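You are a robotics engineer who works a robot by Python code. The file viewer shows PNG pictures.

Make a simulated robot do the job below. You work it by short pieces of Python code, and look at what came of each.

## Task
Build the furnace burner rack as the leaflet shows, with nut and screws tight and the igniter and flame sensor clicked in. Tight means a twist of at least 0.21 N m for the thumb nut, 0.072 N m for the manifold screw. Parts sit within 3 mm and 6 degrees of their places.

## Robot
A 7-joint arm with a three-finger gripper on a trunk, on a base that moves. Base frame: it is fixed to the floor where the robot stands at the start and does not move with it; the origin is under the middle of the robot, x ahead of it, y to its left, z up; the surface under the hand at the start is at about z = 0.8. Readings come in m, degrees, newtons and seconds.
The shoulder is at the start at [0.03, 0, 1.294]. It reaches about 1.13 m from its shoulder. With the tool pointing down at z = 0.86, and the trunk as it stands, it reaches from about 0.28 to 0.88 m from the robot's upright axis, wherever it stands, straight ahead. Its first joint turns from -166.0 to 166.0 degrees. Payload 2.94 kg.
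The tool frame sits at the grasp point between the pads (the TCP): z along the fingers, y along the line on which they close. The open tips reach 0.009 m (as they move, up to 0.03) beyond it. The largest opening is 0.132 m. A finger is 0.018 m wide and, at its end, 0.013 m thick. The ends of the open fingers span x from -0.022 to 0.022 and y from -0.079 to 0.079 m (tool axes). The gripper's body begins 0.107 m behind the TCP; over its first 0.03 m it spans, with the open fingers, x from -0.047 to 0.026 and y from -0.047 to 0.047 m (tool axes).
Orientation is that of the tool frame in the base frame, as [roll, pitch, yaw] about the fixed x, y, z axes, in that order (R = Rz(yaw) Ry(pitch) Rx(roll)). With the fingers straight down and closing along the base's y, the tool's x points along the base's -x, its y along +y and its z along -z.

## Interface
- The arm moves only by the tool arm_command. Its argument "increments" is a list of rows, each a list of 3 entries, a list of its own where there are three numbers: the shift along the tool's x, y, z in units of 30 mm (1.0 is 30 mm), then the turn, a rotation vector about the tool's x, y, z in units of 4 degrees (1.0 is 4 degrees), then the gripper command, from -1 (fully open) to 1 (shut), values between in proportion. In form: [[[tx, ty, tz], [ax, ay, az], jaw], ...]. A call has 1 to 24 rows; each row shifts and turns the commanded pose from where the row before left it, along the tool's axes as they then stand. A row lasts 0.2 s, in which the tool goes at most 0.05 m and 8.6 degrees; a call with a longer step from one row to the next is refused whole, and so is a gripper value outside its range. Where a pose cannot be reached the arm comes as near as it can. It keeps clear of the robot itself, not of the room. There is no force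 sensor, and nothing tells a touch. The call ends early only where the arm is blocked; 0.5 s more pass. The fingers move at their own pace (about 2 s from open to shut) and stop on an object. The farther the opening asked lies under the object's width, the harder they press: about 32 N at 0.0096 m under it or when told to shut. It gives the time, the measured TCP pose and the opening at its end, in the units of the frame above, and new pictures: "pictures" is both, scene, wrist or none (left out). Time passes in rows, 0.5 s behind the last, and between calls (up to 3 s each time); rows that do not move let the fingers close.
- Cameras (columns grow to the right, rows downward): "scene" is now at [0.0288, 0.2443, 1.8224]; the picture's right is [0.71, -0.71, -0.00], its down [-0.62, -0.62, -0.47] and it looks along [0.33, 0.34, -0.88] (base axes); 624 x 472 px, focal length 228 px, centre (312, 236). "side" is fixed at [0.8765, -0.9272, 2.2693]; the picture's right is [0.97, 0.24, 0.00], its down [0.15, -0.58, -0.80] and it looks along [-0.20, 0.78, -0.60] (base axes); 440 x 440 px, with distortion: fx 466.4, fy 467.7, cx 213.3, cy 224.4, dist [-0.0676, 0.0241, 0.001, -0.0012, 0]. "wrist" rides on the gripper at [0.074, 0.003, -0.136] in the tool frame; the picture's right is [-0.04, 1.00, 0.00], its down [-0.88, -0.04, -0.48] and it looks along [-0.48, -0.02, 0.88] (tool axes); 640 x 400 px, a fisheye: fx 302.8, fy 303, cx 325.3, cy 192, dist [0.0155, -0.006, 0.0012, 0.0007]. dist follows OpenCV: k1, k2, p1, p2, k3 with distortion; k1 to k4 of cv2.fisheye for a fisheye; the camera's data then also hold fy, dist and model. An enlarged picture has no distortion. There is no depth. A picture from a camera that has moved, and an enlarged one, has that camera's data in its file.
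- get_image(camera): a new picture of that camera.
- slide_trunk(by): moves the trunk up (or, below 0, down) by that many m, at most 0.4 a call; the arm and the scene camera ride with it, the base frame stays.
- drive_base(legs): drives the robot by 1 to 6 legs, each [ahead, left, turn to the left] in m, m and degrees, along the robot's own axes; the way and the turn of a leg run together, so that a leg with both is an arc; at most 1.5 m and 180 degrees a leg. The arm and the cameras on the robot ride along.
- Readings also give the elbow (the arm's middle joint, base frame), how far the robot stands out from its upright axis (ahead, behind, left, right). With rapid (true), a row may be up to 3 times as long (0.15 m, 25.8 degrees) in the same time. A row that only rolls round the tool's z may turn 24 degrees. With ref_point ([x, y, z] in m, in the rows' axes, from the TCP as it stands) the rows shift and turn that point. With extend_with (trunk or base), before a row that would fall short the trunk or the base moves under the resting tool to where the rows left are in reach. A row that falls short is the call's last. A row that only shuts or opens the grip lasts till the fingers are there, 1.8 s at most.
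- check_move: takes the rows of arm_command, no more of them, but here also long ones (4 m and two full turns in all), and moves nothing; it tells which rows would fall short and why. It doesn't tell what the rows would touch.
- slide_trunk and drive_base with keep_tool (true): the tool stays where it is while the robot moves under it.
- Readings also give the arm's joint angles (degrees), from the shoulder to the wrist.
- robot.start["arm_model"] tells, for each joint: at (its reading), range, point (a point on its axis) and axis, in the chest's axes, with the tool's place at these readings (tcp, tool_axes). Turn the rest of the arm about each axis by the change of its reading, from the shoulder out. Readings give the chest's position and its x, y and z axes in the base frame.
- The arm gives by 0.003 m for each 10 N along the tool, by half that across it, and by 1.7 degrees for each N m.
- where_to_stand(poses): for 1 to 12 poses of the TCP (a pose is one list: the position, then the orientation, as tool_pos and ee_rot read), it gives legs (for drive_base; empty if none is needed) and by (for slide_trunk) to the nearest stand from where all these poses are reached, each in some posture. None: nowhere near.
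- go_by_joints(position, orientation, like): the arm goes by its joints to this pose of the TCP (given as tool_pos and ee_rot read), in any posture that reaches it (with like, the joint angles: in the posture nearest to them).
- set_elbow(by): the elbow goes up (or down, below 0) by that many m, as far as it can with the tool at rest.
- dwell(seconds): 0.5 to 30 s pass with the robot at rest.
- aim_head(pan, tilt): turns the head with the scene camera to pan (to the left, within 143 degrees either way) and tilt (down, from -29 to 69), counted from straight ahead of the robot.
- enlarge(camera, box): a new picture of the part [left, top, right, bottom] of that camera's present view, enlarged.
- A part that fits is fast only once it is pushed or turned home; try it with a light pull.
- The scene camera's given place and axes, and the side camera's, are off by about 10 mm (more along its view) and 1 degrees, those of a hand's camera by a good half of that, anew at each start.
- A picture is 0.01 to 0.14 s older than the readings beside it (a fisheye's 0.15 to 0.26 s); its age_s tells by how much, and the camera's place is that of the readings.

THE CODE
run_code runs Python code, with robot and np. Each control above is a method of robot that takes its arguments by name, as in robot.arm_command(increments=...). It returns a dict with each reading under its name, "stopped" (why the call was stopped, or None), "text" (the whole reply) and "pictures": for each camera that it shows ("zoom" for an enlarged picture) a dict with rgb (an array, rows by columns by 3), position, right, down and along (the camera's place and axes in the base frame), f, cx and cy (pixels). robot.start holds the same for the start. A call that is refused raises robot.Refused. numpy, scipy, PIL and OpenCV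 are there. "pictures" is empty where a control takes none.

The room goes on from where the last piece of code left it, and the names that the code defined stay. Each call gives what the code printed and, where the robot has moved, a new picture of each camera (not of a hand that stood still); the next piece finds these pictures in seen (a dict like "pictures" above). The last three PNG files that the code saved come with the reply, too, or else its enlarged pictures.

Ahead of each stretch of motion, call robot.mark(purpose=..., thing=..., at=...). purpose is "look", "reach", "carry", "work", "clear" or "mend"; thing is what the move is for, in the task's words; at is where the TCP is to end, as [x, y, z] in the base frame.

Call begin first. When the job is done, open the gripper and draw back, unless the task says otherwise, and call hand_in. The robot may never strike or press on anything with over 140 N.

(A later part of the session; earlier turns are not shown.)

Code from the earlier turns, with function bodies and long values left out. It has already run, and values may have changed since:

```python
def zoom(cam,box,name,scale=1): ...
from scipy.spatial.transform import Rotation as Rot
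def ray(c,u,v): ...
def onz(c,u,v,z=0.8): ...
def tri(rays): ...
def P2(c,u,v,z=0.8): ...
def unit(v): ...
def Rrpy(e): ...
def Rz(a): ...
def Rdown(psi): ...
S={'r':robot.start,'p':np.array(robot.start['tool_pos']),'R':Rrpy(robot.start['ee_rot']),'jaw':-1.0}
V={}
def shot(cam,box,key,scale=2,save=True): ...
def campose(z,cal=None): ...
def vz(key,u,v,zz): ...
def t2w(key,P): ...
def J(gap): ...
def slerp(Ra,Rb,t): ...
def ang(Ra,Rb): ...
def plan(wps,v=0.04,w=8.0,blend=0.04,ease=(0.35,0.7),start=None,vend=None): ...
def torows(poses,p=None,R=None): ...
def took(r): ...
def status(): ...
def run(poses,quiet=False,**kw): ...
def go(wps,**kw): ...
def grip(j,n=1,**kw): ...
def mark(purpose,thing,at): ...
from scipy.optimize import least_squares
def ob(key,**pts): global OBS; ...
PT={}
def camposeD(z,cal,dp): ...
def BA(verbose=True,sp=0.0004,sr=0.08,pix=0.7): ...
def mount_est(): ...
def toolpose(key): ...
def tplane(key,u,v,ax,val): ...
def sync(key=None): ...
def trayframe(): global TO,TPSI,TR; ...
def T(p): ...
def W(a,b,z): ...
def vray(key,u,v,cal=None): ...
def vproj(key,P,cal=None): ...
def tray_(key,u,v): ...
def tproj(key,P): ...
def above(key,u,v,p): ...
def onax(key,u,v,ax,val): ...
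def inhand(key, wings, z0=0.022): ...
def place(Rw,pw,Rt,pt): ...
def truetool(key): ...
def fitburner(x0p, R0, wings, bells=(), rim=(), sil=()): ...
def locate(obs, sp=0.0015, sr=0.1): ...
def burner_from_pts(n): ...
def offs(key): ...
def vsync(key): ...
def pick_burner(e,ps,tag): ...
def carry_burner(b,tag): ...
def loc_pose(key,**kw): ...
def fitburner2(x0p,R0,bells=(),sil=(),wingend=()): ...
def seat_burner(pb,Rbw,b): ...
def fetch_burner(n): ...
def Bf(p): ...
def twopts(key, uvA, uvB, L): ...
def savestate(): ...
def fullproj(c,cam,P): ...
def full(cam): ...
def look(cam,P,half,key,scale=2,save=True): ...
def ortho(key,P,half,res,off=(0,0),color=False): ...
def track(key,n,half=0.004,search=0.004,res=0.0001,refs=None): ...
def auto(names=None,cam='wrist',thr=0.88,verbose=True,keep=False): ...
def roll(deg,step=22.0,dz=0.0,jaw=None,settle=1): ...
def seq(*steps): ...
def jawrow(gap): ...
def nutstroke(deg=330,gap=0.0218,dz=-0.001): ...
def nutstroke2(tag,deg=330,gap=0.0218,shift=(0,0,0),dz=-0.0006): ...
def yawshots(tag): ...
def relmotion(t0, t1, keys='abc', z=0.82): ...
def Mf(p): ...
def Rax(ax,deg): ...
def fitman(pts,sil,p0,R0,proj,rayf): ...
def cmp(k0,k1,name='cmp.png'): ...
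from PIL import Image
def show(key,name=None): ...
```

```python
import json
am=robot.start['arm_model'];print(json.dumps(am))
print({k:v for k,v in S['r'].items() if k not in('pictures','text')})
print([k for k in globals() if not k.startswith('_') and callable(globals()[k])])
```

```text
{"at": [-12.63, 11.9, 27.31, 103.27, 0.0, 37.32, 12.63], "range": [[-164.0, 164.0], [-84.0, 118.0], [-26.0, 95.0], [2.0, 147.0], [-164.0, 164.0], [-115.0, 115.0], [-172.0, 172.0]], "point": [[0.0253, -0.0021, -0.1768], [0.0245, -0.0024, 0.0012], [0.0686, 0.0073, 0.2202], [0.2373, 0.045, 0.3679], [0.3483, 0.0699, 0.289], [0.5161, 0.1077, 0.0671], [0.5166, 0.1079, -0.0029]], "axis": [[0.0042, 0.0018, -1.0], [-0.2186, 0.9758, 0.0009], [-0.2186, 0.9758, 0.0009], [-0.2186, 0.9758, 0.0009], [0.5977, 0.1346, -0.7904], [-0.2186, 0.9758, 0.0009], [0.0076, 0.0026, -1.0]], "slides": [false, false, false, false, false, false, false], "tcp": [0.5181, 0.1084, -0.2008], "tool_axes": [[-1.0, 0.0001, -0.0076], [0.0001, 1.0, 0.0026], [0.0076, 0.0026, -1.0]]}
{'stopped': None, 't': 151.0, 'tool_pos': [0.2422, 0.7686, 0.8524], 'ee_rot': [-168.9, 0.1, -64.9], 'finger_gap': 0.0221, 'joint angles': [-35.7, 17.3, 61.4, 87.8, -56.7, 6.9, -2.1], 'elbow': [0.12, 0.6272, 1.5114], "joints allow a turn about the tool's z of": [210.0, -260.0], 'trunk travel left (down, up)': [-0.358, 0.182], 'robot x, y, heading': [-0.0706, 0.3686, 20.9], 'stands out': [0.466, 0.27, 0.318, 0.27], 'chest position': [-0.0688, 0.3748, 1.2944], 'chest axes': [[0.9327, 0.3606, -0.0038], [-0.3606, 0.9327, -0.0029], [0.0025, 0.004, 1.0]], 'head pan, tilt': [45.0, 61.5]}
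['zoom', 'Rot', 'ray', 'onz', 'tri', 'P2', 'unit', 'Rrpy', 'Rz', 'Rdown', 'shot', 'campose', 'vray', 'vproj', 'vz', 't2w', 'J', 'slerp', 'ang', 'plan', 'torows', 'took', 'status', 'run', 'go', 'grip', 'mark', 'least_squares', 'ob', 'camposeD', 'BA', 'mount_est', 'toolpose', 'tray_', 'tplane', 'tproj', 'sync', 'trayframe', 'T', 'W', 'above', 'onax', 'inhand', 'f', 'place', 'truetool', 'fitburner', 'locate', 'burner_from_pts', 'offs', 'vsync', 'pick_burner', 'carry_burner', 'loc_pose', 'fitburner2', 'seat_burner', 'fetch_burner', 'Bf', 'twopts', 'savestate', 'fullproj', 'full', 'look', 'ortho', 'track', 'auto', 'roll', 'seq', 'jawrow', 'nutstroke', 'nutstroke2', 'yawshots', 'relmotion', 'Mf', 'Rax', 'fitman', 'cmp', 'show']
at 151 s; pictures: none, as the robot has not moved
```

```python
Q0=np.array(am['at']);AP=np.array(am['point']);AA=np.array([unit(np.array(a)) for a in am['axis']]);RNG=np.array(am['range'])
TCP0=np.array(am['tcp']);TA0=np.array(am['tool_axes']).T
def fk(q,cp=None,cR=None,pts=False):
    cp=np.array(S['r']['chest position']) if cp is None else cp;cR=np.array(S['r']['chest axes']).T if cR is None else cR
    R=np.eye(3);t=np.zeros(3);P=[]
    for i in range(7):
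        P.append(cp+cR@(R@AP[i]+t))
        Ri=Rot.from_rotvec(AA[i]*np.radians(q[i]-Q0[i])).as_matrix()
        t=R@(AP[i]-Ri@AP[i])+t;R=R@Ri
    p=cp+cR@(R@TCP0+t);Rt=cR@R@TA0
    return (p,Rt,np.array(P)) if pts else (p,Rt)
p,R=fk(S['r']['joint angles']);print(p,S['r']['tool_pos'],ang(R,Rrpy(S['r']['ee_rot'])))
def ik(p,R,q0,cp=None,cR=None,wq=0.02):
    q0=np.array(q0,float)
    def f(q):
        a,B=fk(q,cp,cR);return np.r_[(a-p)*1e3,np.degrees(Rot.from_matrix(B@R.T).as_rotvec())*3,(q-q0)*wq*np.array([0,1,1,1,0,0,0])]
    s=least_squares(f,np.clip(q0,RNG[:,0]+.1,RNG[:,1]-.1),bounds=(RNG[:,0],RNG[:,1]));return s.x,np.linalg.norm(s.fun[:6])
def chest(x,y,h,z=1.2944): return np.array([x,y,z])+Rz(h)@[0.0039,0.0051,0],Rz(h+0.24)
def Rlevel(h,dip,camup=True):
    z=Rz(h)@[np.cos(np.radians(dip)),0,-np.sin(np.radians(dip))];y=Rz(h)@[0,-1.,0]
    if not camup:y=-y
    return np.c_[np.cross(y,z),y,z]
print(Rlevel(21.6,7))
hd=unit(np.array([np.cos(np.radians(21.4)),np.sin(np.radians(21.4)),0]));lf=np.array([-hd[1],hd[0],0])
psd=PT['sdHole']*[1,1,0]+hd*0.025+[0,0,0.823]
b0=np.array([-0.0706,0.3686,0])
for da,dl,dh,cz in [(0,0,0,1.2944),(-0.2,0,0,1.2944),(-0.2,0,0,1.15),(0,0.3,0,1.2944),(0,0.3,0,1.15),(-0.1,0.3,0,1.2944),(-0.1,0.3,0,1.15),(-0.1,0.4,0,1.2),(-0.15,0.2,0,1.2),(-0.15,0.2,0,1.1),(-0.25,0.2,0,1.1)]:
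    b=b0+hd*da+lf*dl;cp,cR=chest(b[0],b[1],20.9+dh,cz)
    w=psd-Rlevel(21.6,7)[:,2]*0.268;print((da,dl,cz),'wrist r %.3f'%np.linalg.norm((w-b)[:2]))
    for cu in (True,False):
        for q0 in ([20,30,60,90,0,-90,0],[20,30,60,90,150,90,0],[20,30,60,90,-150,90,0],[20,30,60,90,0,-90,160],[20,30,60,90,0,-90,-160]):
            q,e=ik(psd,Rlevel(21.6,7,cu),q0,cp,cR)
            if e<1: print('    camup',cu,np.round(q))
```

```text
[0.2379 0.7644 0.8575] [0.2422, 0.7686, 0.8524] 0.23003556383870877
[[ 0.1133  0.3681  0.9228]
 [ 0.0449 -0.9298  0.3654]
 [ 0.9925  0.     -0.1219]]
(0, 0, 1.2944) wrist r 0.200
    camup True [  27.   59.   70.   80.  -29. -109.  166.]
    camup True [ 27.  59.  70.  80. 152. 109. -14.]
    camup True [  27.   59.   70.   80.  -29. -109.  166.]
    camup False [  27.   59.   70.   80.  -28. -109.  -14.]
    camup False [  27.   59.   70.   80.  -28. -109.  -14.]
    camup False [  27.   59.   70.   80.  -28. -109.  -14.]
(-0.2, 0, 1.2944) wrist r 0.393
    camup False [ 12.  60.  58.  70. -13. -89.  -2.]
    camup False [ 12.  60.  58.  70. -13. -89.  -2.]
    camup False [ 12.  60.  58.  70. -13. -89.  -2.]
(-0.2, 0, 1.15) wrist r 0.393
    camup False [ 12.  35.  61.  87. -13. -86.  -1.]
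    camup False [ 12.  35.  61.  87. -13. -86.  -1.]
    camup False [ 12.  35.  61.  87. -13. -86.  -1.]
(0, 0.3, 1.2944) wrist r 0.419
    camup True [ 67.  76.  25.  88. -67. -86. 172.]
    camup True [ 67.  61.  54.  66. 112.  83.  -2.]
    camup True [ 67.  76.  25.  88. -67. -86. 172.]
    camup True [  67.   50.   83.   39.  -69.  -80. -172.]
    camup False [ 67.  61.  54.  66. -68. -83.  -2.]
    camup False [  67.   50.   83.   39.  111.   80. -172.]
    camup False [ 67.  61.  54.  66. -68. -83.  -2.]
    camup False [ 67.  61.  54.  66. -68. -83.  -2.]
(0, 0.3, 1.15) wrist r 0.419
    camup True [ 67.  65.   8. 115. -67. -86. 172.]
    camup True [ 67.  37.  58.  82. 112.  82.   2.]
    camup True [ 67.  65.   8. 115. -67. -86. 172.]
    camup True [  67.   26.   77.   68.  -69.  -80. -172.]
    camup False [ 67.  37.  58.  82. -68. -82.   2.]
    camup False [  67.   26.   77.   68.  111.   80. -172.]
    camup False [ 67.  37.  58.  82. -68. -82.   2.]
    camup False [ 67.  37.  58.  82. -68. -82.   2.]
(-0.1, 0.3, 1.2944) wrist r 0.472
    camup True [ 56.  64.  50.  62. 123.  81.   3.]
    camup True [  56.   57.   68.   46.  -58.  -78. -172.]
    camup False [ 56.  64.  50.  62. -57. -81.   3.]
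    camup False [  56.   57.   68.   46.  122.   78. -172.]
    camup False [ 56.  64.  50.  62. -57. -81.   3.]
    camup False [ 56.  64.  50.  62. -57. -81.   3.]
(-0.1, 0.3, 1.15) wrist r 0.472
    camup True [ 56.  40.  55.  77. 123.  79.   6.]
    camup True [  56.   37.   62.   72.  -58.  -78. -172.]
    camup False [ 56.  40.  55.  77. -57. -79.   6.]
    camup False [  56.   36.   62.   72.  122.   78. -172.]
    camup False [ 56.  40.  55.  77. -57. -79.   6.]
    camup False [ 56.  40.  55.  77. -57. -79.   6.]
(-0.1, 0.4, 1.2) wrist r 0.555
    camup True [ 62.  55.  47.  62. 115.  76.  14.]
    camup True [  62.   55.   47.   62.  -65.  -76. -166.]
    camup False [ 62.  55.  47.  62. -65. -76.  14.]
    camup False [  62.   55.   47.   62.  115.   76. -166.]
    camup False [ 62.  55.  47.  62. -65. -76.  14.]
    camup False [ 62.  55.  47.  62. -65. -76.  14.]
(-0.15, 0.2, 1.2) wrist r 0.434
    camup True [ 42.  45.  58.  76. 137.  82.   0.]
    camup True [  42.   30.   88.   50.  -44.  -74. -172.]
    camup False [ 42.  45.  58.  76. -43. -82.   0.]
    camup False [  42.   30.   88.   50.  136.   74. -172.]
    camup False [ 42.  45.  58.  76. -43. -82.   0.]
    camup False [ 42.  45.  58.  76. -43. -82.   0.]
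(-0.15, 0.2, 1.1) wrist r 0.434
    camup True [ 42.  30.  58.  87. 137.  79.   3.]
    camup True [  42.   19.   77.   73.  -44.  -74. -172.]
    camup False [ 42.  30.  58.  87. -43. -79.   3.]
    camup False [  42.   19.   77.   73.  136.   74. -172.]
    camup False [ 42.  30.  58.  87. -43. -79.   3.]
    camup False [ 42.  30.  58.  87. -43. -79.   3.]
(-0.25, 0.2, 1.1) wrist r 0.515
    camup True [ 34.  36.  53.  77. 144.  72.   8.]
    camup True [  34.   36.   53.   77.  -36.  -72. -172.]
    camup False [ 34.  36.  53.  77. -36. -72.   8.]
    camup False [  34.   36.   53.   77.  144.   72. -172.]
    camup False [ 34.  36.  53.  77. -36. -72.   8.]
    camup False [ 34.  36.  53.  77. -36. -72.   8.]
    camup False [ 34.  36.  53.  77. -36. -72.   8.]
at 151 s; pictures: none, as the robot has not moved
```

```python
p0,R0=S['p'].copy(),S['R'].copy()
blk=np.degrees(np.arctan2(*(PT['scr2']-PT['scr1'])[1::-1]));print('block heading',blk)
Rs=Rdown(blk)
hov=PT['scr1']*[1,1,0]+Rs@[0.0068,0,0]+[0,0,0.884]
p1=p0-R0[:,2]*0.034
A=seq(lambda:jawrow(0.027),lambda:plan([(p1,R0,None)],v=0.012))
st=A[-1]
wps=[(np.r_[p1[:2]+0.15*(hov-p1)[:2],0.925],Rdown(85),J(0.024)),(np.r_[p1[:2]+0.55*(hov-p1)[:2],0.935],Rdown(10),J(0.019)),(np.r_[hov[:2],0.925],Rs,J(0.015)),(hov,Rs,J(0.015))]
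B=plan(wps,v=0.03,w=8.3,blend=0.03,start=st)
print(len(A),len(B),hov)
q=S['r']['joint angles']
for P in A+B:
    q,e=ik(P[0],P[1],q);print(np.round(P[0],3),np.round(q),round(e,2))
print(robot.check_move(increments=torows((A+B)[::2]))['text'])
```

```text
block heading -67.21200744894792
6 25 [0.5887 0.5988 0.884 ]
[0.242 0.769 0.853] [-35.  19.  61.  86. -51.   7.  -9.] 0.0
[0.241 0.768 0.856] [-35.  18.  61.  87. -49.   7. -10.] 0.0
[0.24  0.768 0.864] [-36.  17.  61.  88. -47.   8. -13.] 0.0
[0.238 0.767 0.875] [-36.  15.  61.  89. -43.   8. -16.] 0.0
[0.237 0.766 0.882] [-36.  14.  61.  90. -41.   8. -18.] 0.0
[0.236 0.766 0.886] [-36.  13.  61.  90. -40.   9. -19.] 0.0
[0.241 0.764 0.889] [-35.  13.  60.  90. -31.  10. -26.] 0.0
[0.251 0.759 0.897] [-33.  13.  59.  89. -20.  13. -34.] 0.0
[0.264 0.753 0.907] [-31.  13.  58.  87. -10.  17. -38.] 0.0
[0.278 0.746 0.916] [-28.  13.  58.  86.  -4.  21. -38.] 0.0
[0.293 0.739 0.922] [-26.  14.  57.  85.  -1.  24. -35.] 0.0
[0.308 0.732 0.926] [-24.  14.  56.  84.  -0.  26. -30.] 0.0
[0.324 0.724 0.927] [-22.  15.  56.  83.   0.  27. -24.] 0.0
[0.339 0.717 0.929] [-20.  15.  56.  82.   0.  27. -17.] 0.0
[0.355 0.71  0.93 ] [-18.  16.  55.  81.   0.  28. -11.] 0.0
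[0.371 0.702 0.931] [-17.  17.  55.  80.   0.  29.  -4.] 0.0
[0.386 0.695 0.932] [-15.  18.  54.  78.   0.  30.   2.] 0.0
[0.402 0.687 0.933] [-13.  19.  54.  77.   0.  30.   9.] 0.0
[0.417 0.68  0.934] [-12.  19.  53.  76.   0.  31.  16.] 0.0
[0.434 0.672 0.934] [-10.  21.  53.  74.   0.  32.  23.] 0.0
[0.45  0.664 0.934] [-9. 22. 52. 73.  0. 33. 29.] 0.0
[0.467 0.656 0.933] [-7. 23. 51. 71.  0. 34. 36.] 0.0
[0.484 0.648 0.932] [-6. 25. 51. 69.  0. 35. 43.] 0.0
[0.501 0.64  0.931] [-4. 27. 50. 67.  0. 36. 50.] 0.0
[0.518 0.632 0.929] [-3. 28. 49. 65.  0. 37. 57.] 0.0
[0.535 0.624 0.928] [-2. 30. 48. 63.  0. 38. 64.] 0.0
[0.552 0.616 0.927] [-0. 32. 47. 61.  0. 40. 71.] 0.0
[0.569 0.608 0.926] [ 1. 34. 46. 59.  0. 41. 78.] 0.0
[0.586 0.6   0.915] [ 2. 37. 45. 56.  0. 42. 85.] 0.0
[0.589 0.599 0.894] [ 2. 40. 45. 55.  0. 41. 86.] 0.0
[0.589 0.599 0.884] [ 2. 41. 45. 54.  0. 40. 86.] 0.0
every row is in reach
at 151 s; pictures: scene, wrist, side
```

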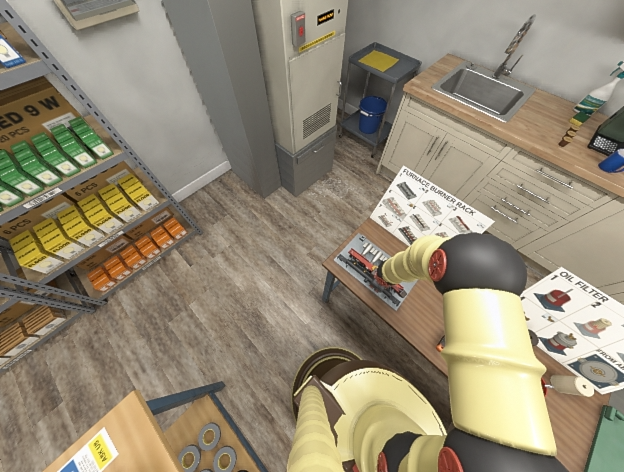

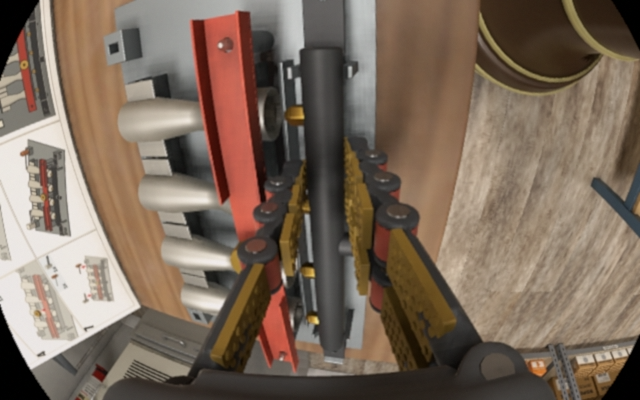

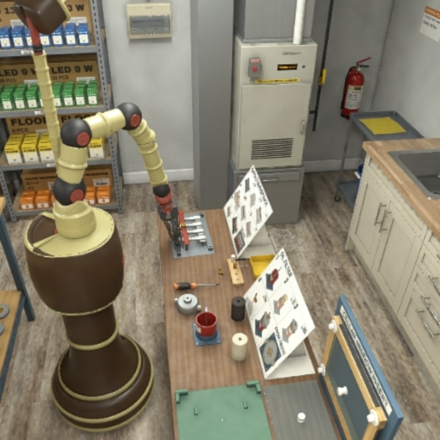

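```python
p1=p0-R0[:,2]*0.046
mark('clear','manifold',p1)
run(seq(lambda:jawrow(0.027),lambda:plan([(p1,R0,None)],v=0.014)))
shot('scene',[324,228,432,314],'s51');
look('wrist',PT['holeR'],60,'w51_r');look('wrist',PT['holeL'],60,'w51_l');
```

```text
7 rows
t 153.2 pos [0.2341, 0.7655, 0.8972] rot [-169.0, 0.1, -64.5] gap 0.0277 j [-36.2, 15.4, 52.9, 97.7, -53.1, 7.2, -5.6] stop None
  meas-cmd mm [-0.225   0.6886 -0.4946] deg [ 0.0123 -0.1382  0.2645] base [-0.0706, 0.3686, 20.9] chest z 1.2944
at 153 s; pictures: scene, wrist, side, s51.png, w51_r.png, w51_l.png
```

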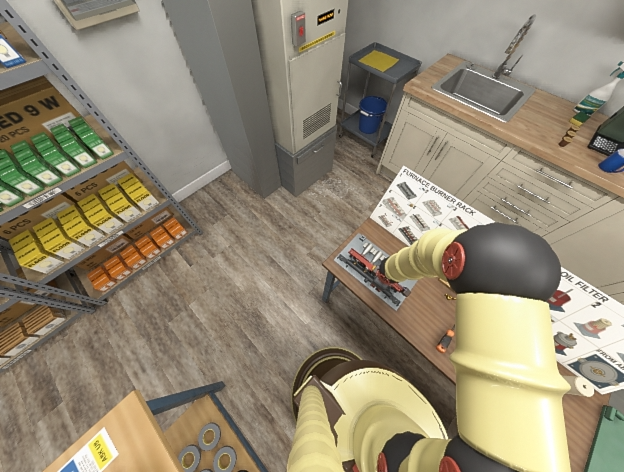

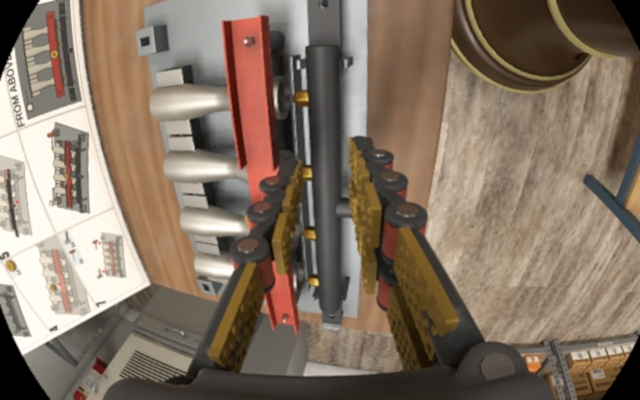

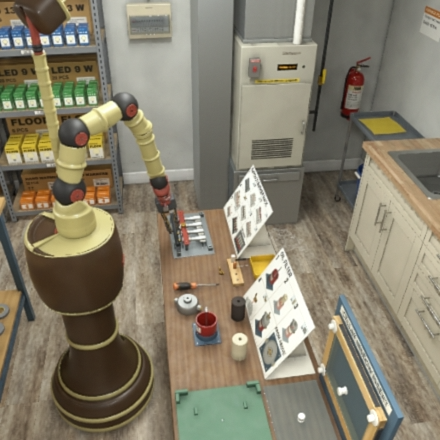

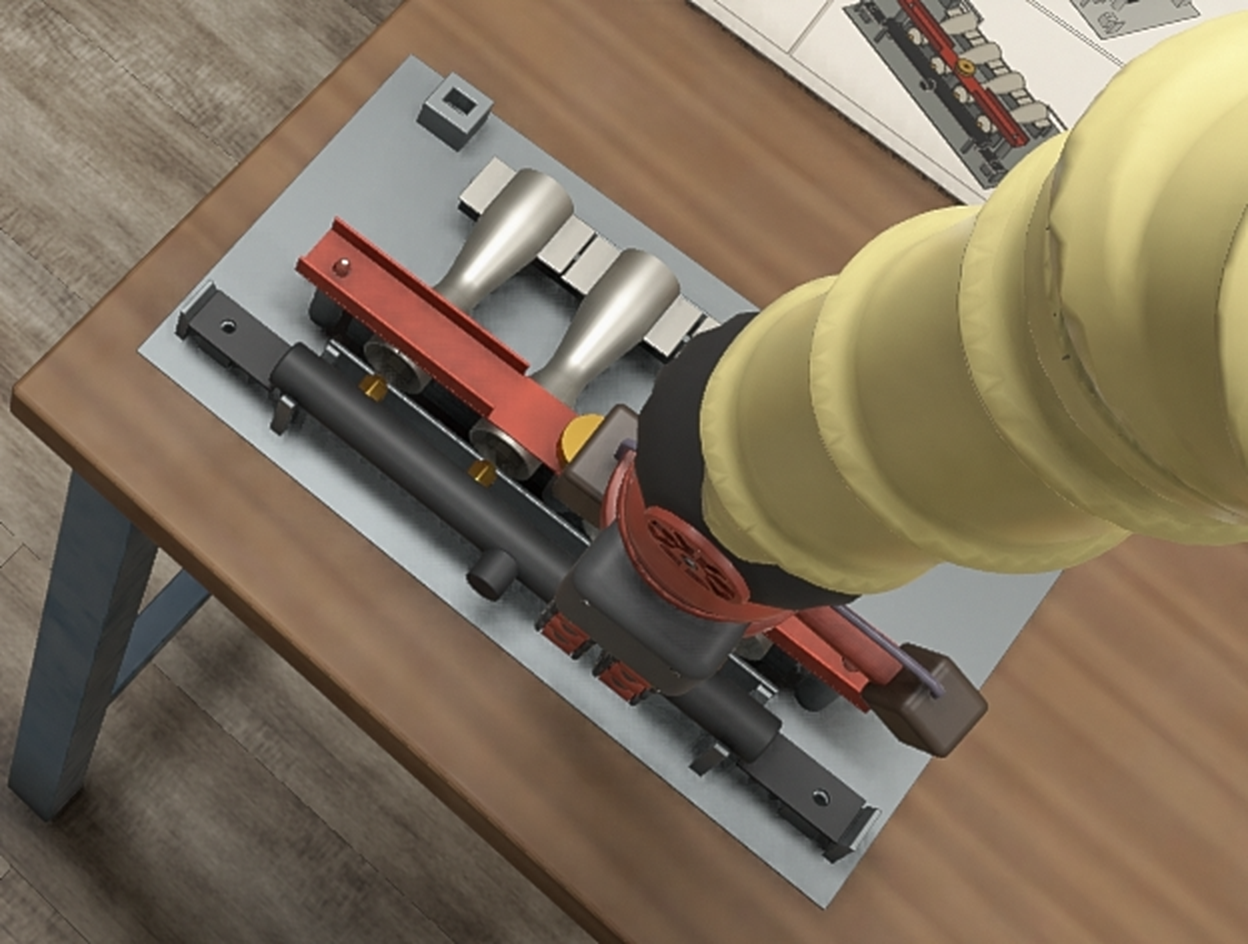

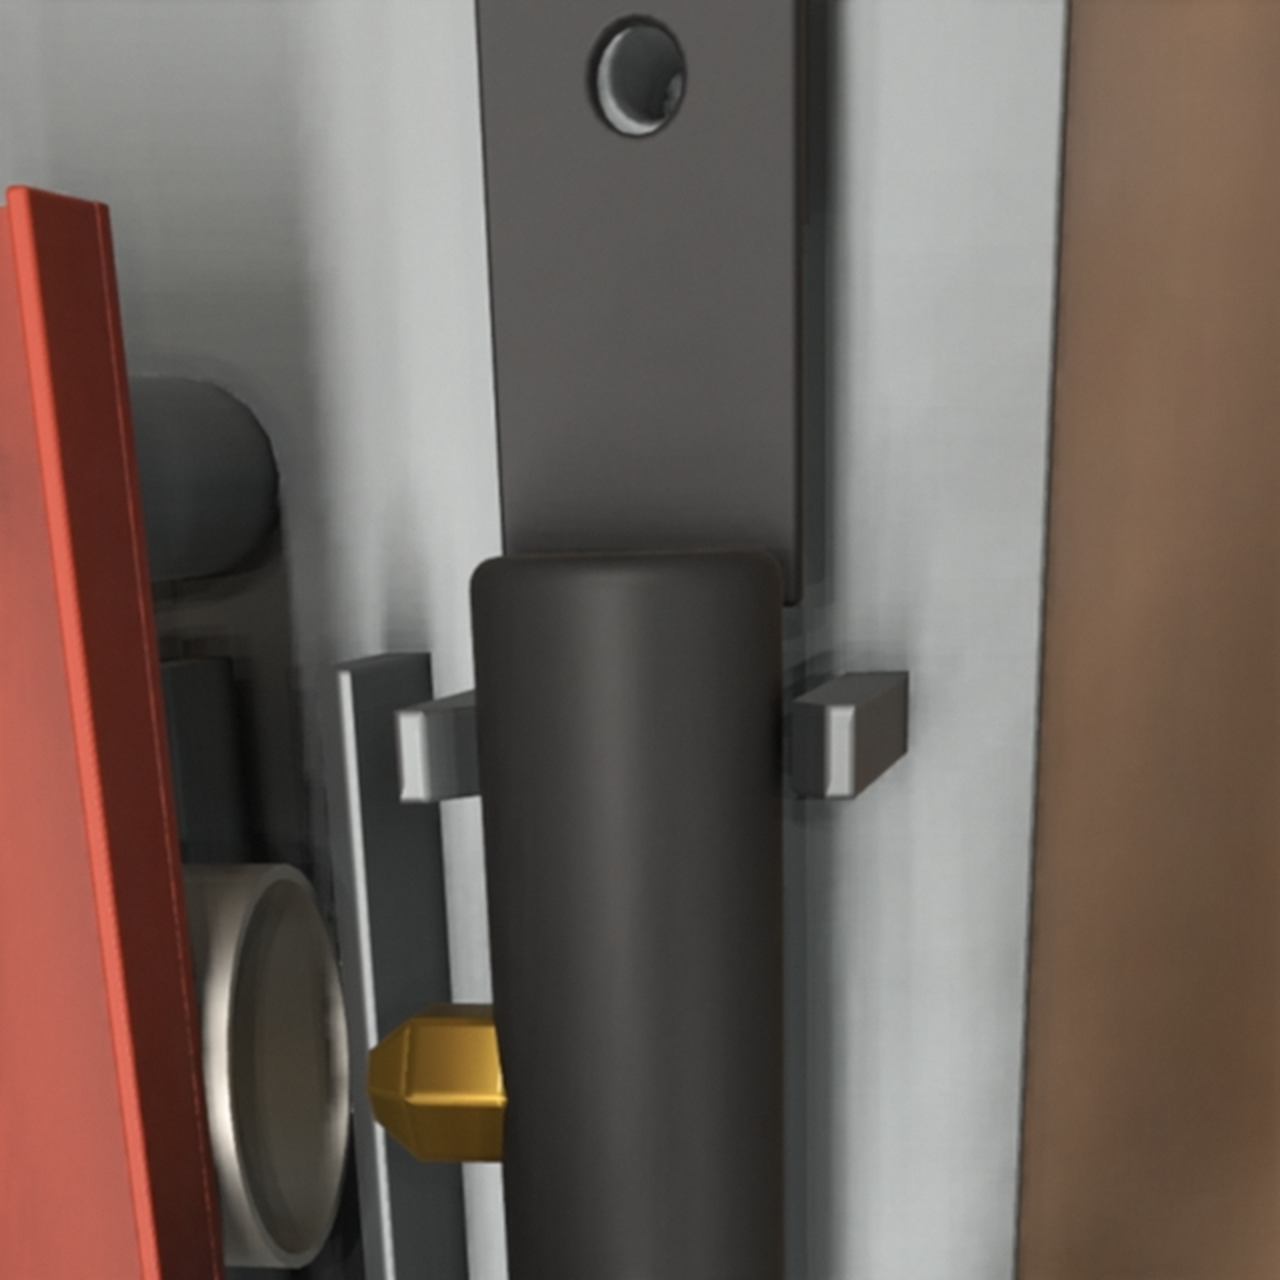

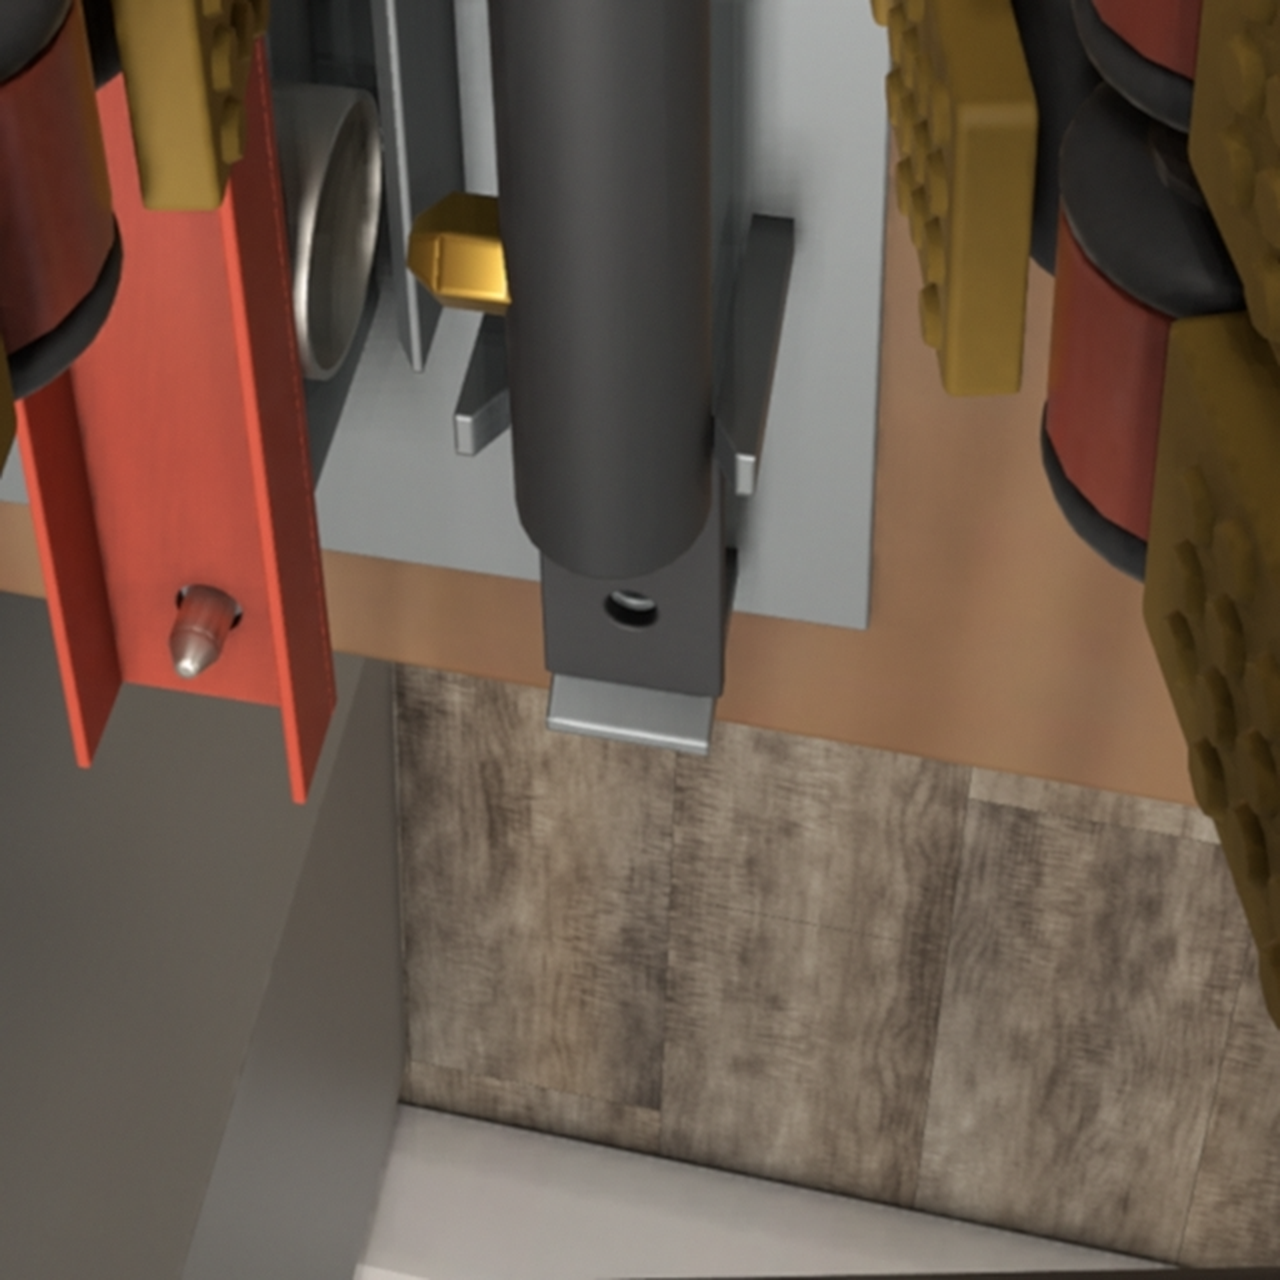

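```python
TRACK=['FL','FR','BL','BR','sockL','sockR','sockR3','sockR4','sockL2','sockL3','pinL','pinR','wing','scr1','scr2','sdHole','sensTop']
auto()
auto(cam='scene')
print('tabR',T(vz('w51_r',637,76,0.8198)),T(vz('s51',822,796,0.8198)),T(tri([vray('w51_r',637,76),vray('s51',822,796)])[0]))
print('tabL',T(vz('w51_l',631,609,0.8198)),T(vz('s51',228,325,0.8198)),T(tri([vray('w51_l',631,609),vray('s51',228,325)])[0]))
for a,b in [((548,727),(211,283)),((708,753),(177,320))]:
    p,e=tri([vray('w51_l',*a),vray('s51',*b)]);print(T(p),e)
print('tab end',T(vz('w51_l',547,669,0.8198)),T(vz('w51_l',721,696,0.8198)))
```

```text
tracked [('FL', 0.2), ('sockR3', 0.8), ('sockR4', 0.8), ('sockL2', 1.5), ('sockL3', 2.1), ('pinL', 1.4), ('pinR', 0.3)]
true-cmd [-0.156   0.2507 -0.8456] [-0.0194 -0.252   0.2591]
  true TCP in tray [-0.0551 -0.0469  0.8968]
tracked [('FL', 0.1), ('FR', 0.0), ('BL', 0.3), ('sockL', 1.2), ('sockL2', 0.1), ('sockL3', 0.8), ('wing', 0.7), ('sdHole', 0.1)]
tabR [-0.0416 -0.1476  0.8198] [-0.0406 -0.1474  0.8198] [-0.0426 -0.1469  0.8246]
tabL [-0.0417  0.1494  0.8198] [-0.0411  0.1494  0.8198] [-0.0415  0.1493  0.82  ]
[-0.0325  0.1662  0.8249] [0.00037477662232629445, 0.00037477662232643117]
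[-0.0535  0.1668  0.8238] [0.0019983782570127326, 0.001998378257012575]
tab end [-0.031   0.1628  0.8198] [-0.0526  0.1628  0.8198]
at 153 s; pictures: 349_zoom.png, 350_zoom.png, 351_zoom.png
```

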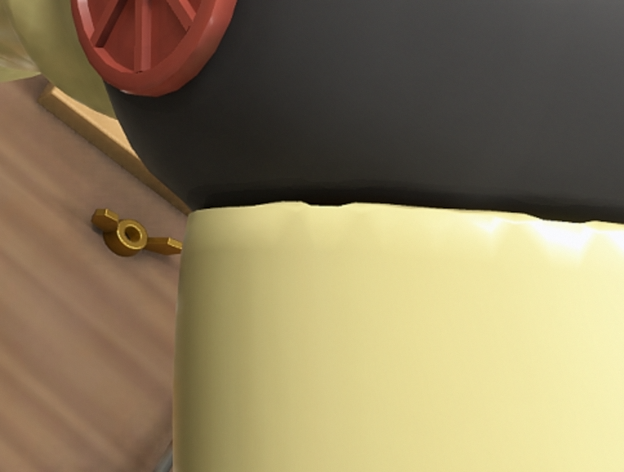

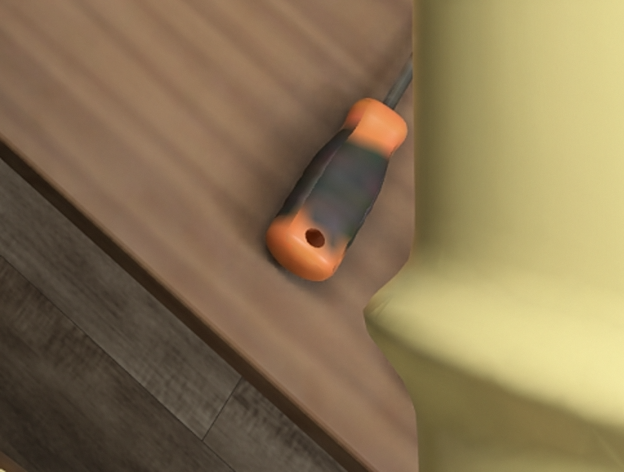

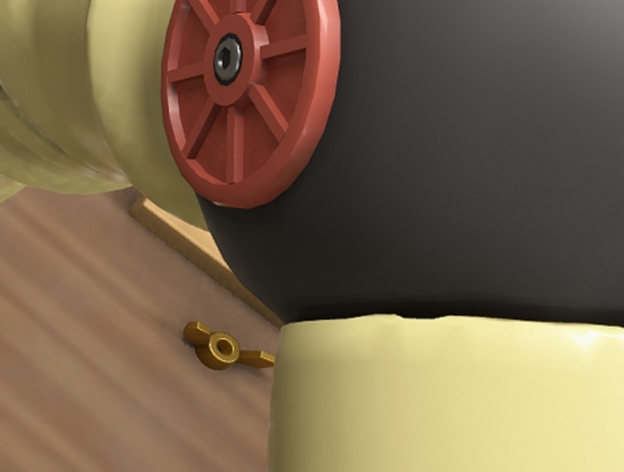

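```python
wps=[(np.r_[p1[:2]+0.15*(hov-p1)[:2],0.928],Rdown(85),J(0.024)),(np.r_[p1[:2]+0.55*(hov-p1)[:2],0.935],Rdown(10),J(0.019)),(np.r_[hov[:2],0.925],Rs,J(0.015)),(hov,Rs,J(0.015))]
B=plan(wps,v=0.03,w=8.5,blend=0.03,ease=(0.5,));print(len(B))
mark('reach','manifold screw',hov-[0,0,0.04])
run(B)
auto()
look('wrist',PT['scr1'],60,'w52_s');look('scene',PT['scr1'],52,'s52');look('wrist',S['p']+S['R']@[0,0,0.028],130,'w52_b');
```

```text
24
24 rows
t 158.5 pos [0.5877, 0.5989, 0.8831] rot [180.0, 0.0, 112.9] gap 0.0148 j [2.2, 55.0, 8.6, 83.7, 0.2, 32.2, 85.9] stop None
  meas-cmd mm [-1.0445  0.142  -0.9   ] deg [ 0.    -0.     0.112] base [-0.0706, 0.3687, 20.9] chest z 1.2899
tracked [('wing', 0.7), ('sdHole', 1.1)]
true-cmd [-1.0273  0.3971  0.743 ] [ 0.1035 -0.0521  0.2095]
  true TCP in tray [ 0.1951 -0.3467  0.8847]
at 159 s; pictures: scene, wrist, side, w52_s.png, s52.png, w52_b.png
```

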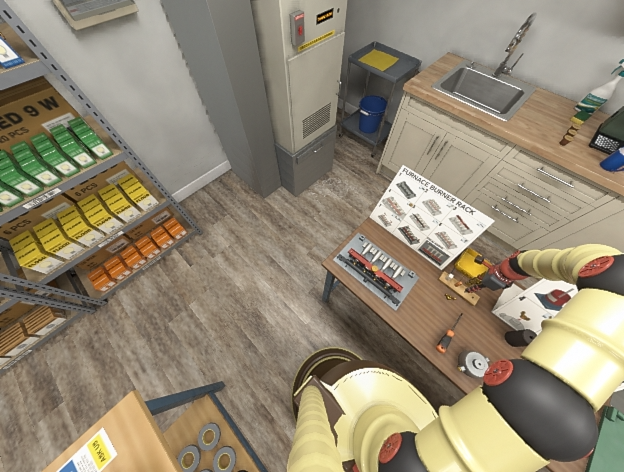

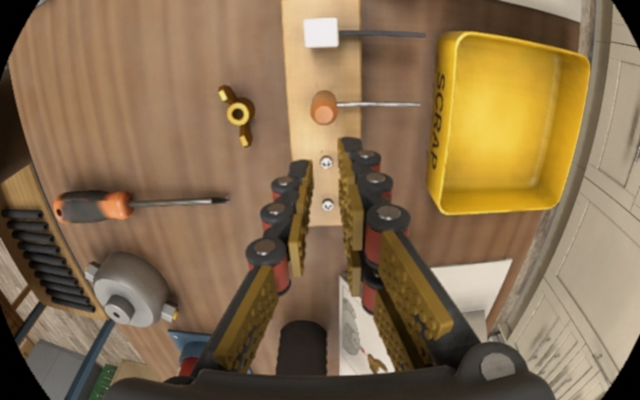

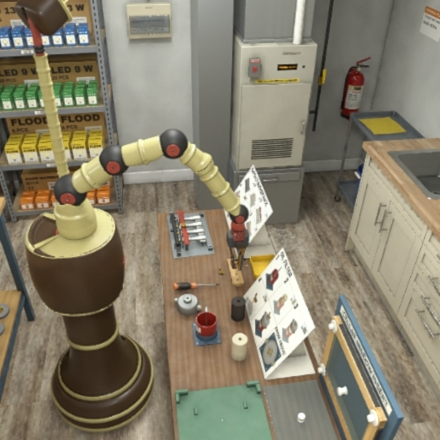

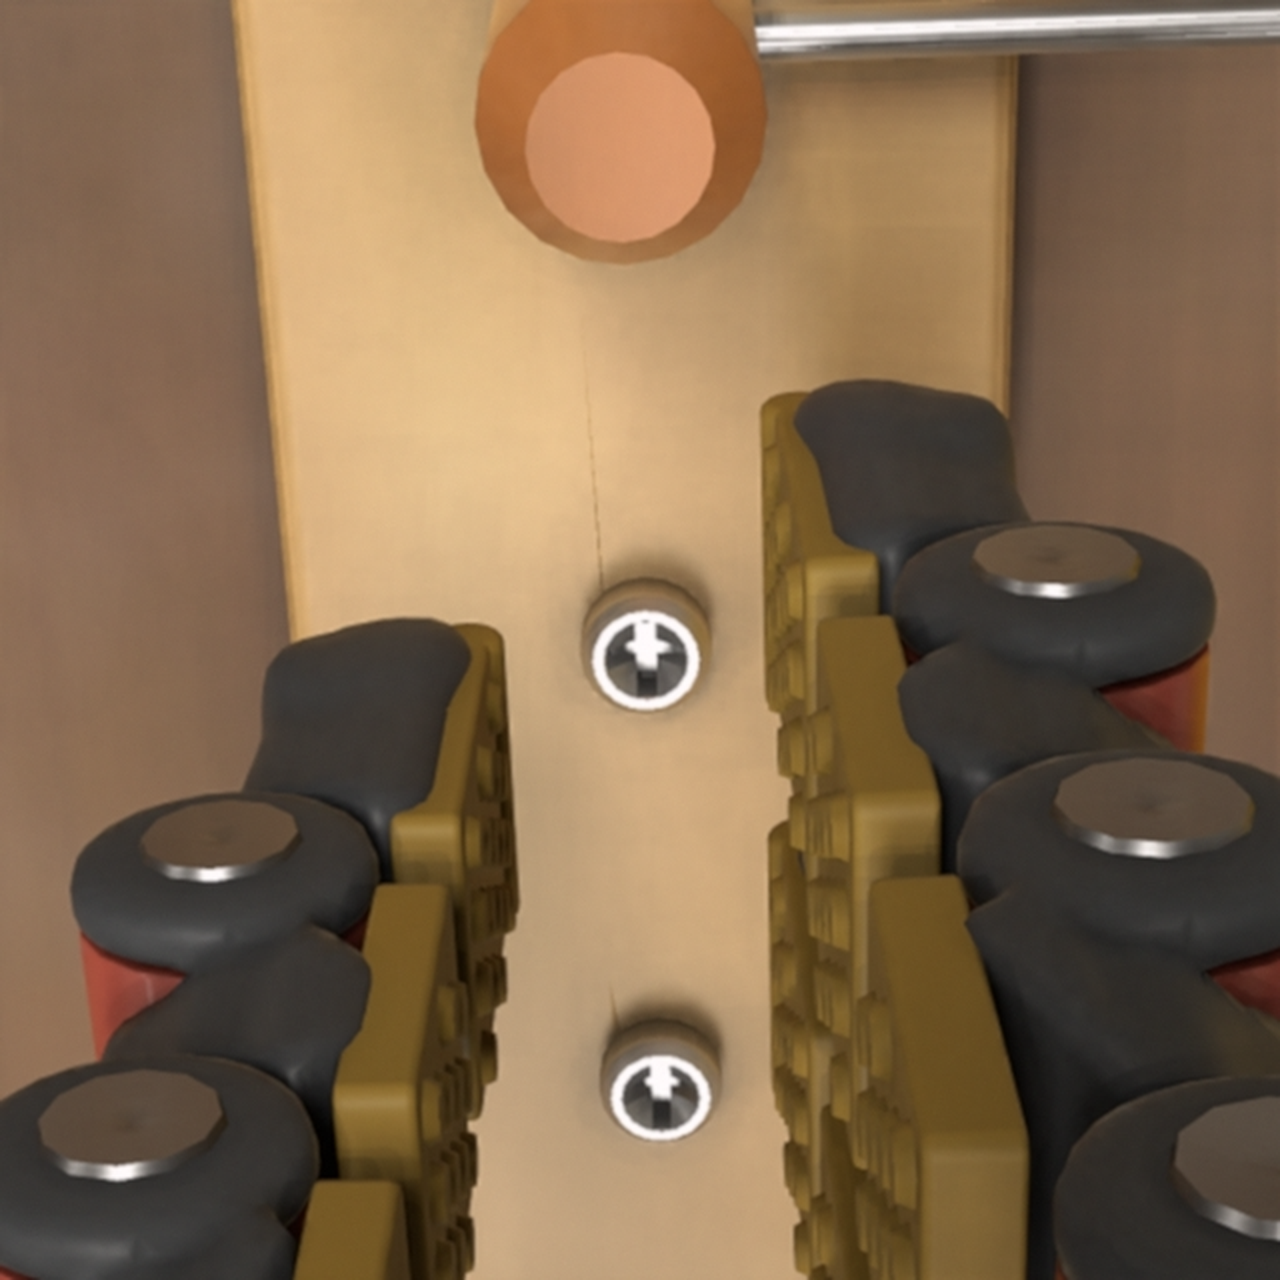

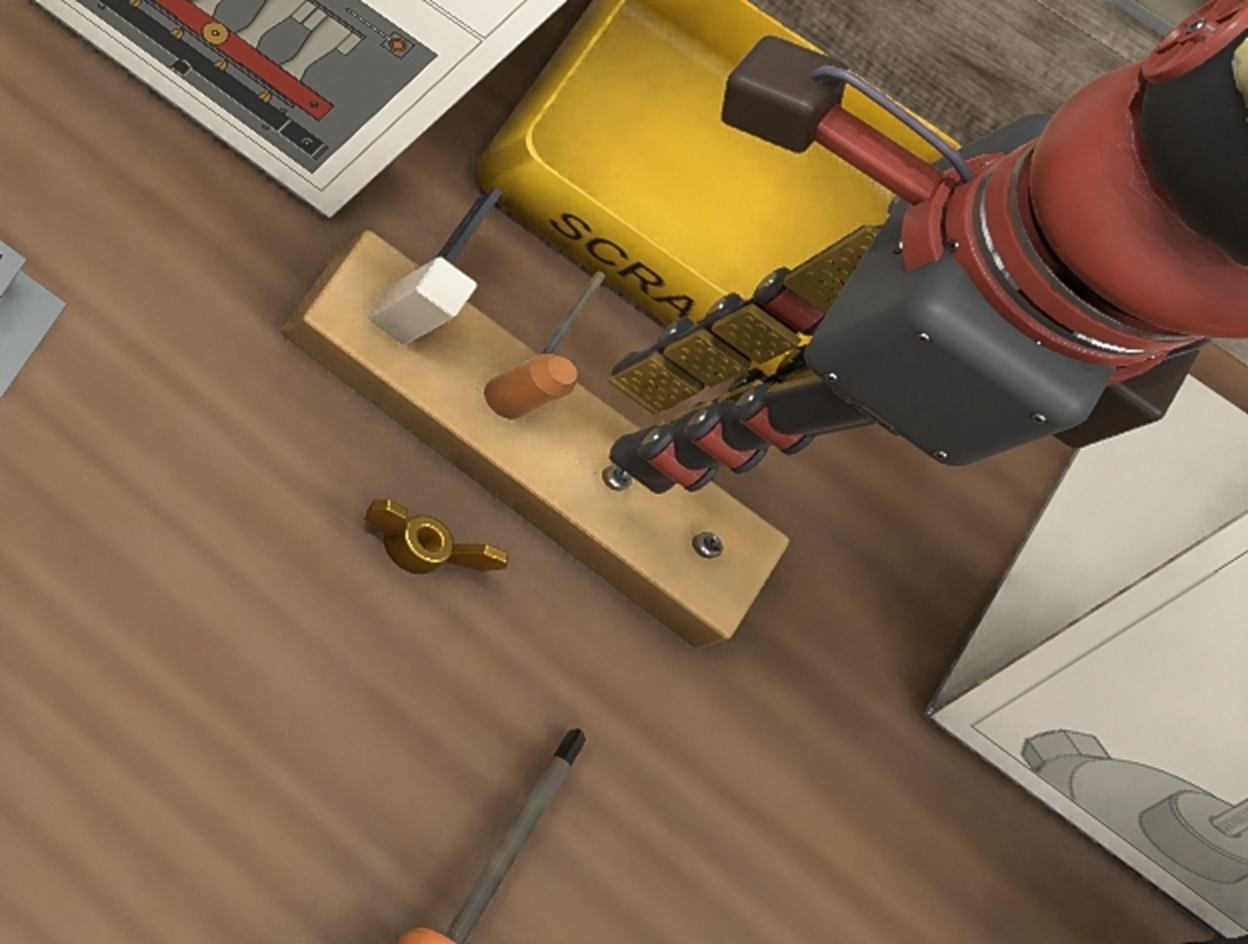

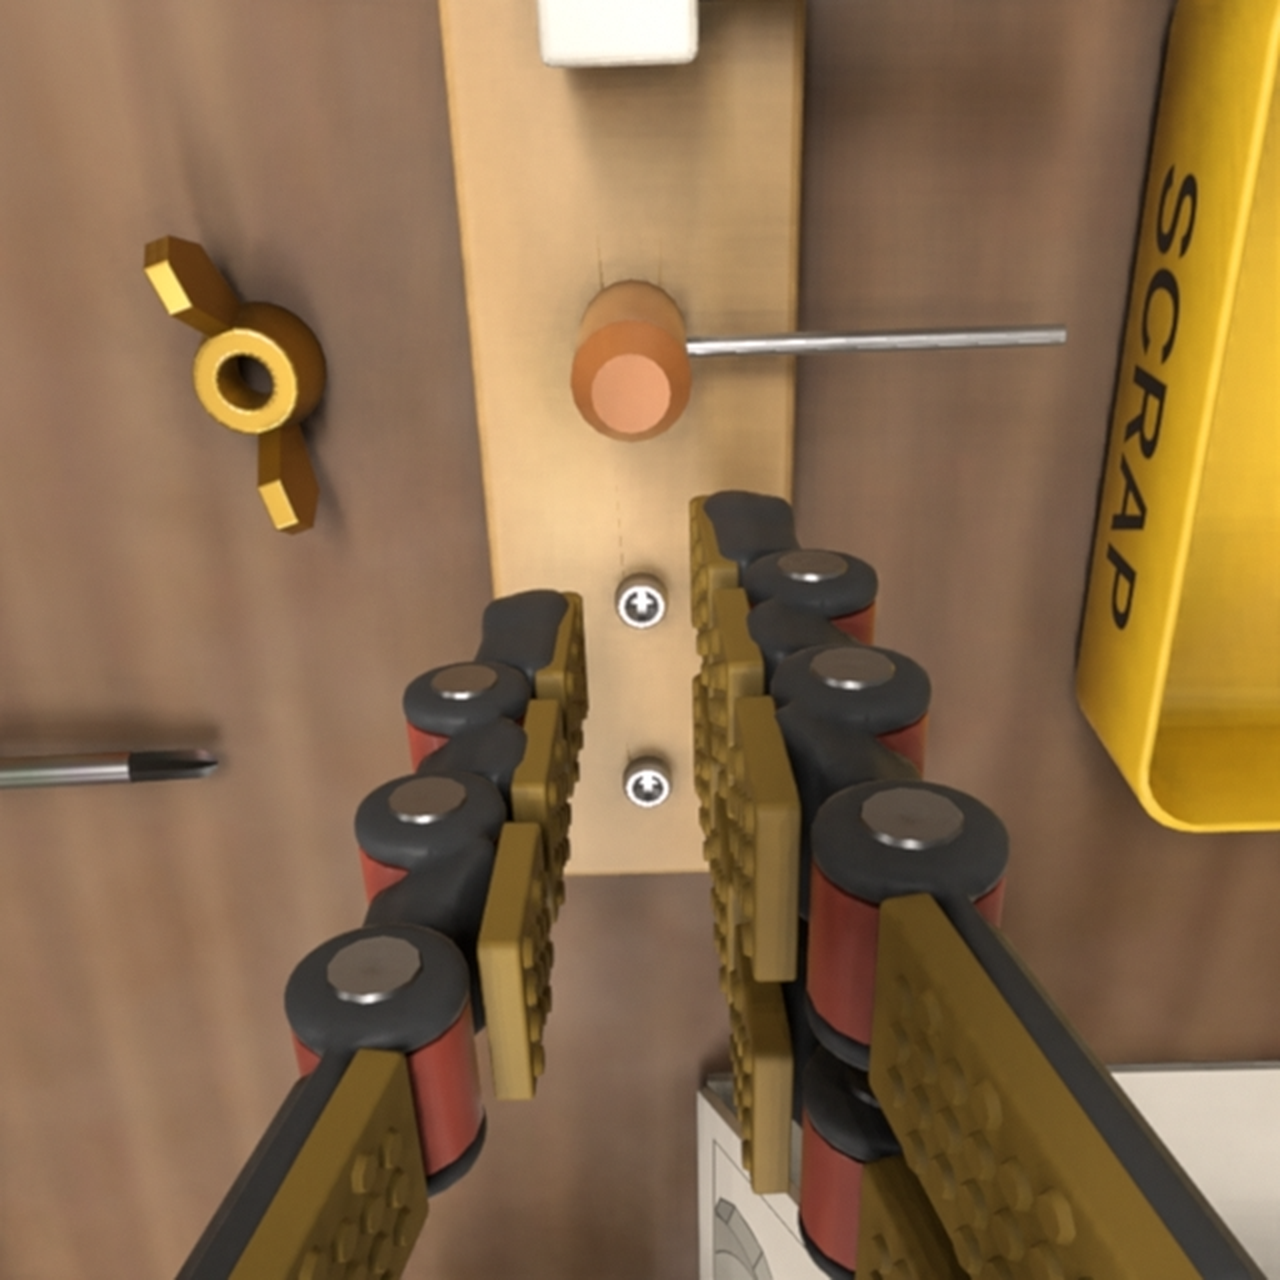

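```python
look('wrist',(PT['sdHole']*0.75+PT['sdTip']*0.25)-[0,0,0.01],55,'w52_sd');look('scene',(PT['sdHole']+PT['sdTip'])/2,52,'s52_sd');look('wrist',PT['ign1']+[0.01,-0.015,0],75,'w52_i');
```

```text
at 159 s; pictures: w52_sd.png, s52_sd.png, w52_i.png
```

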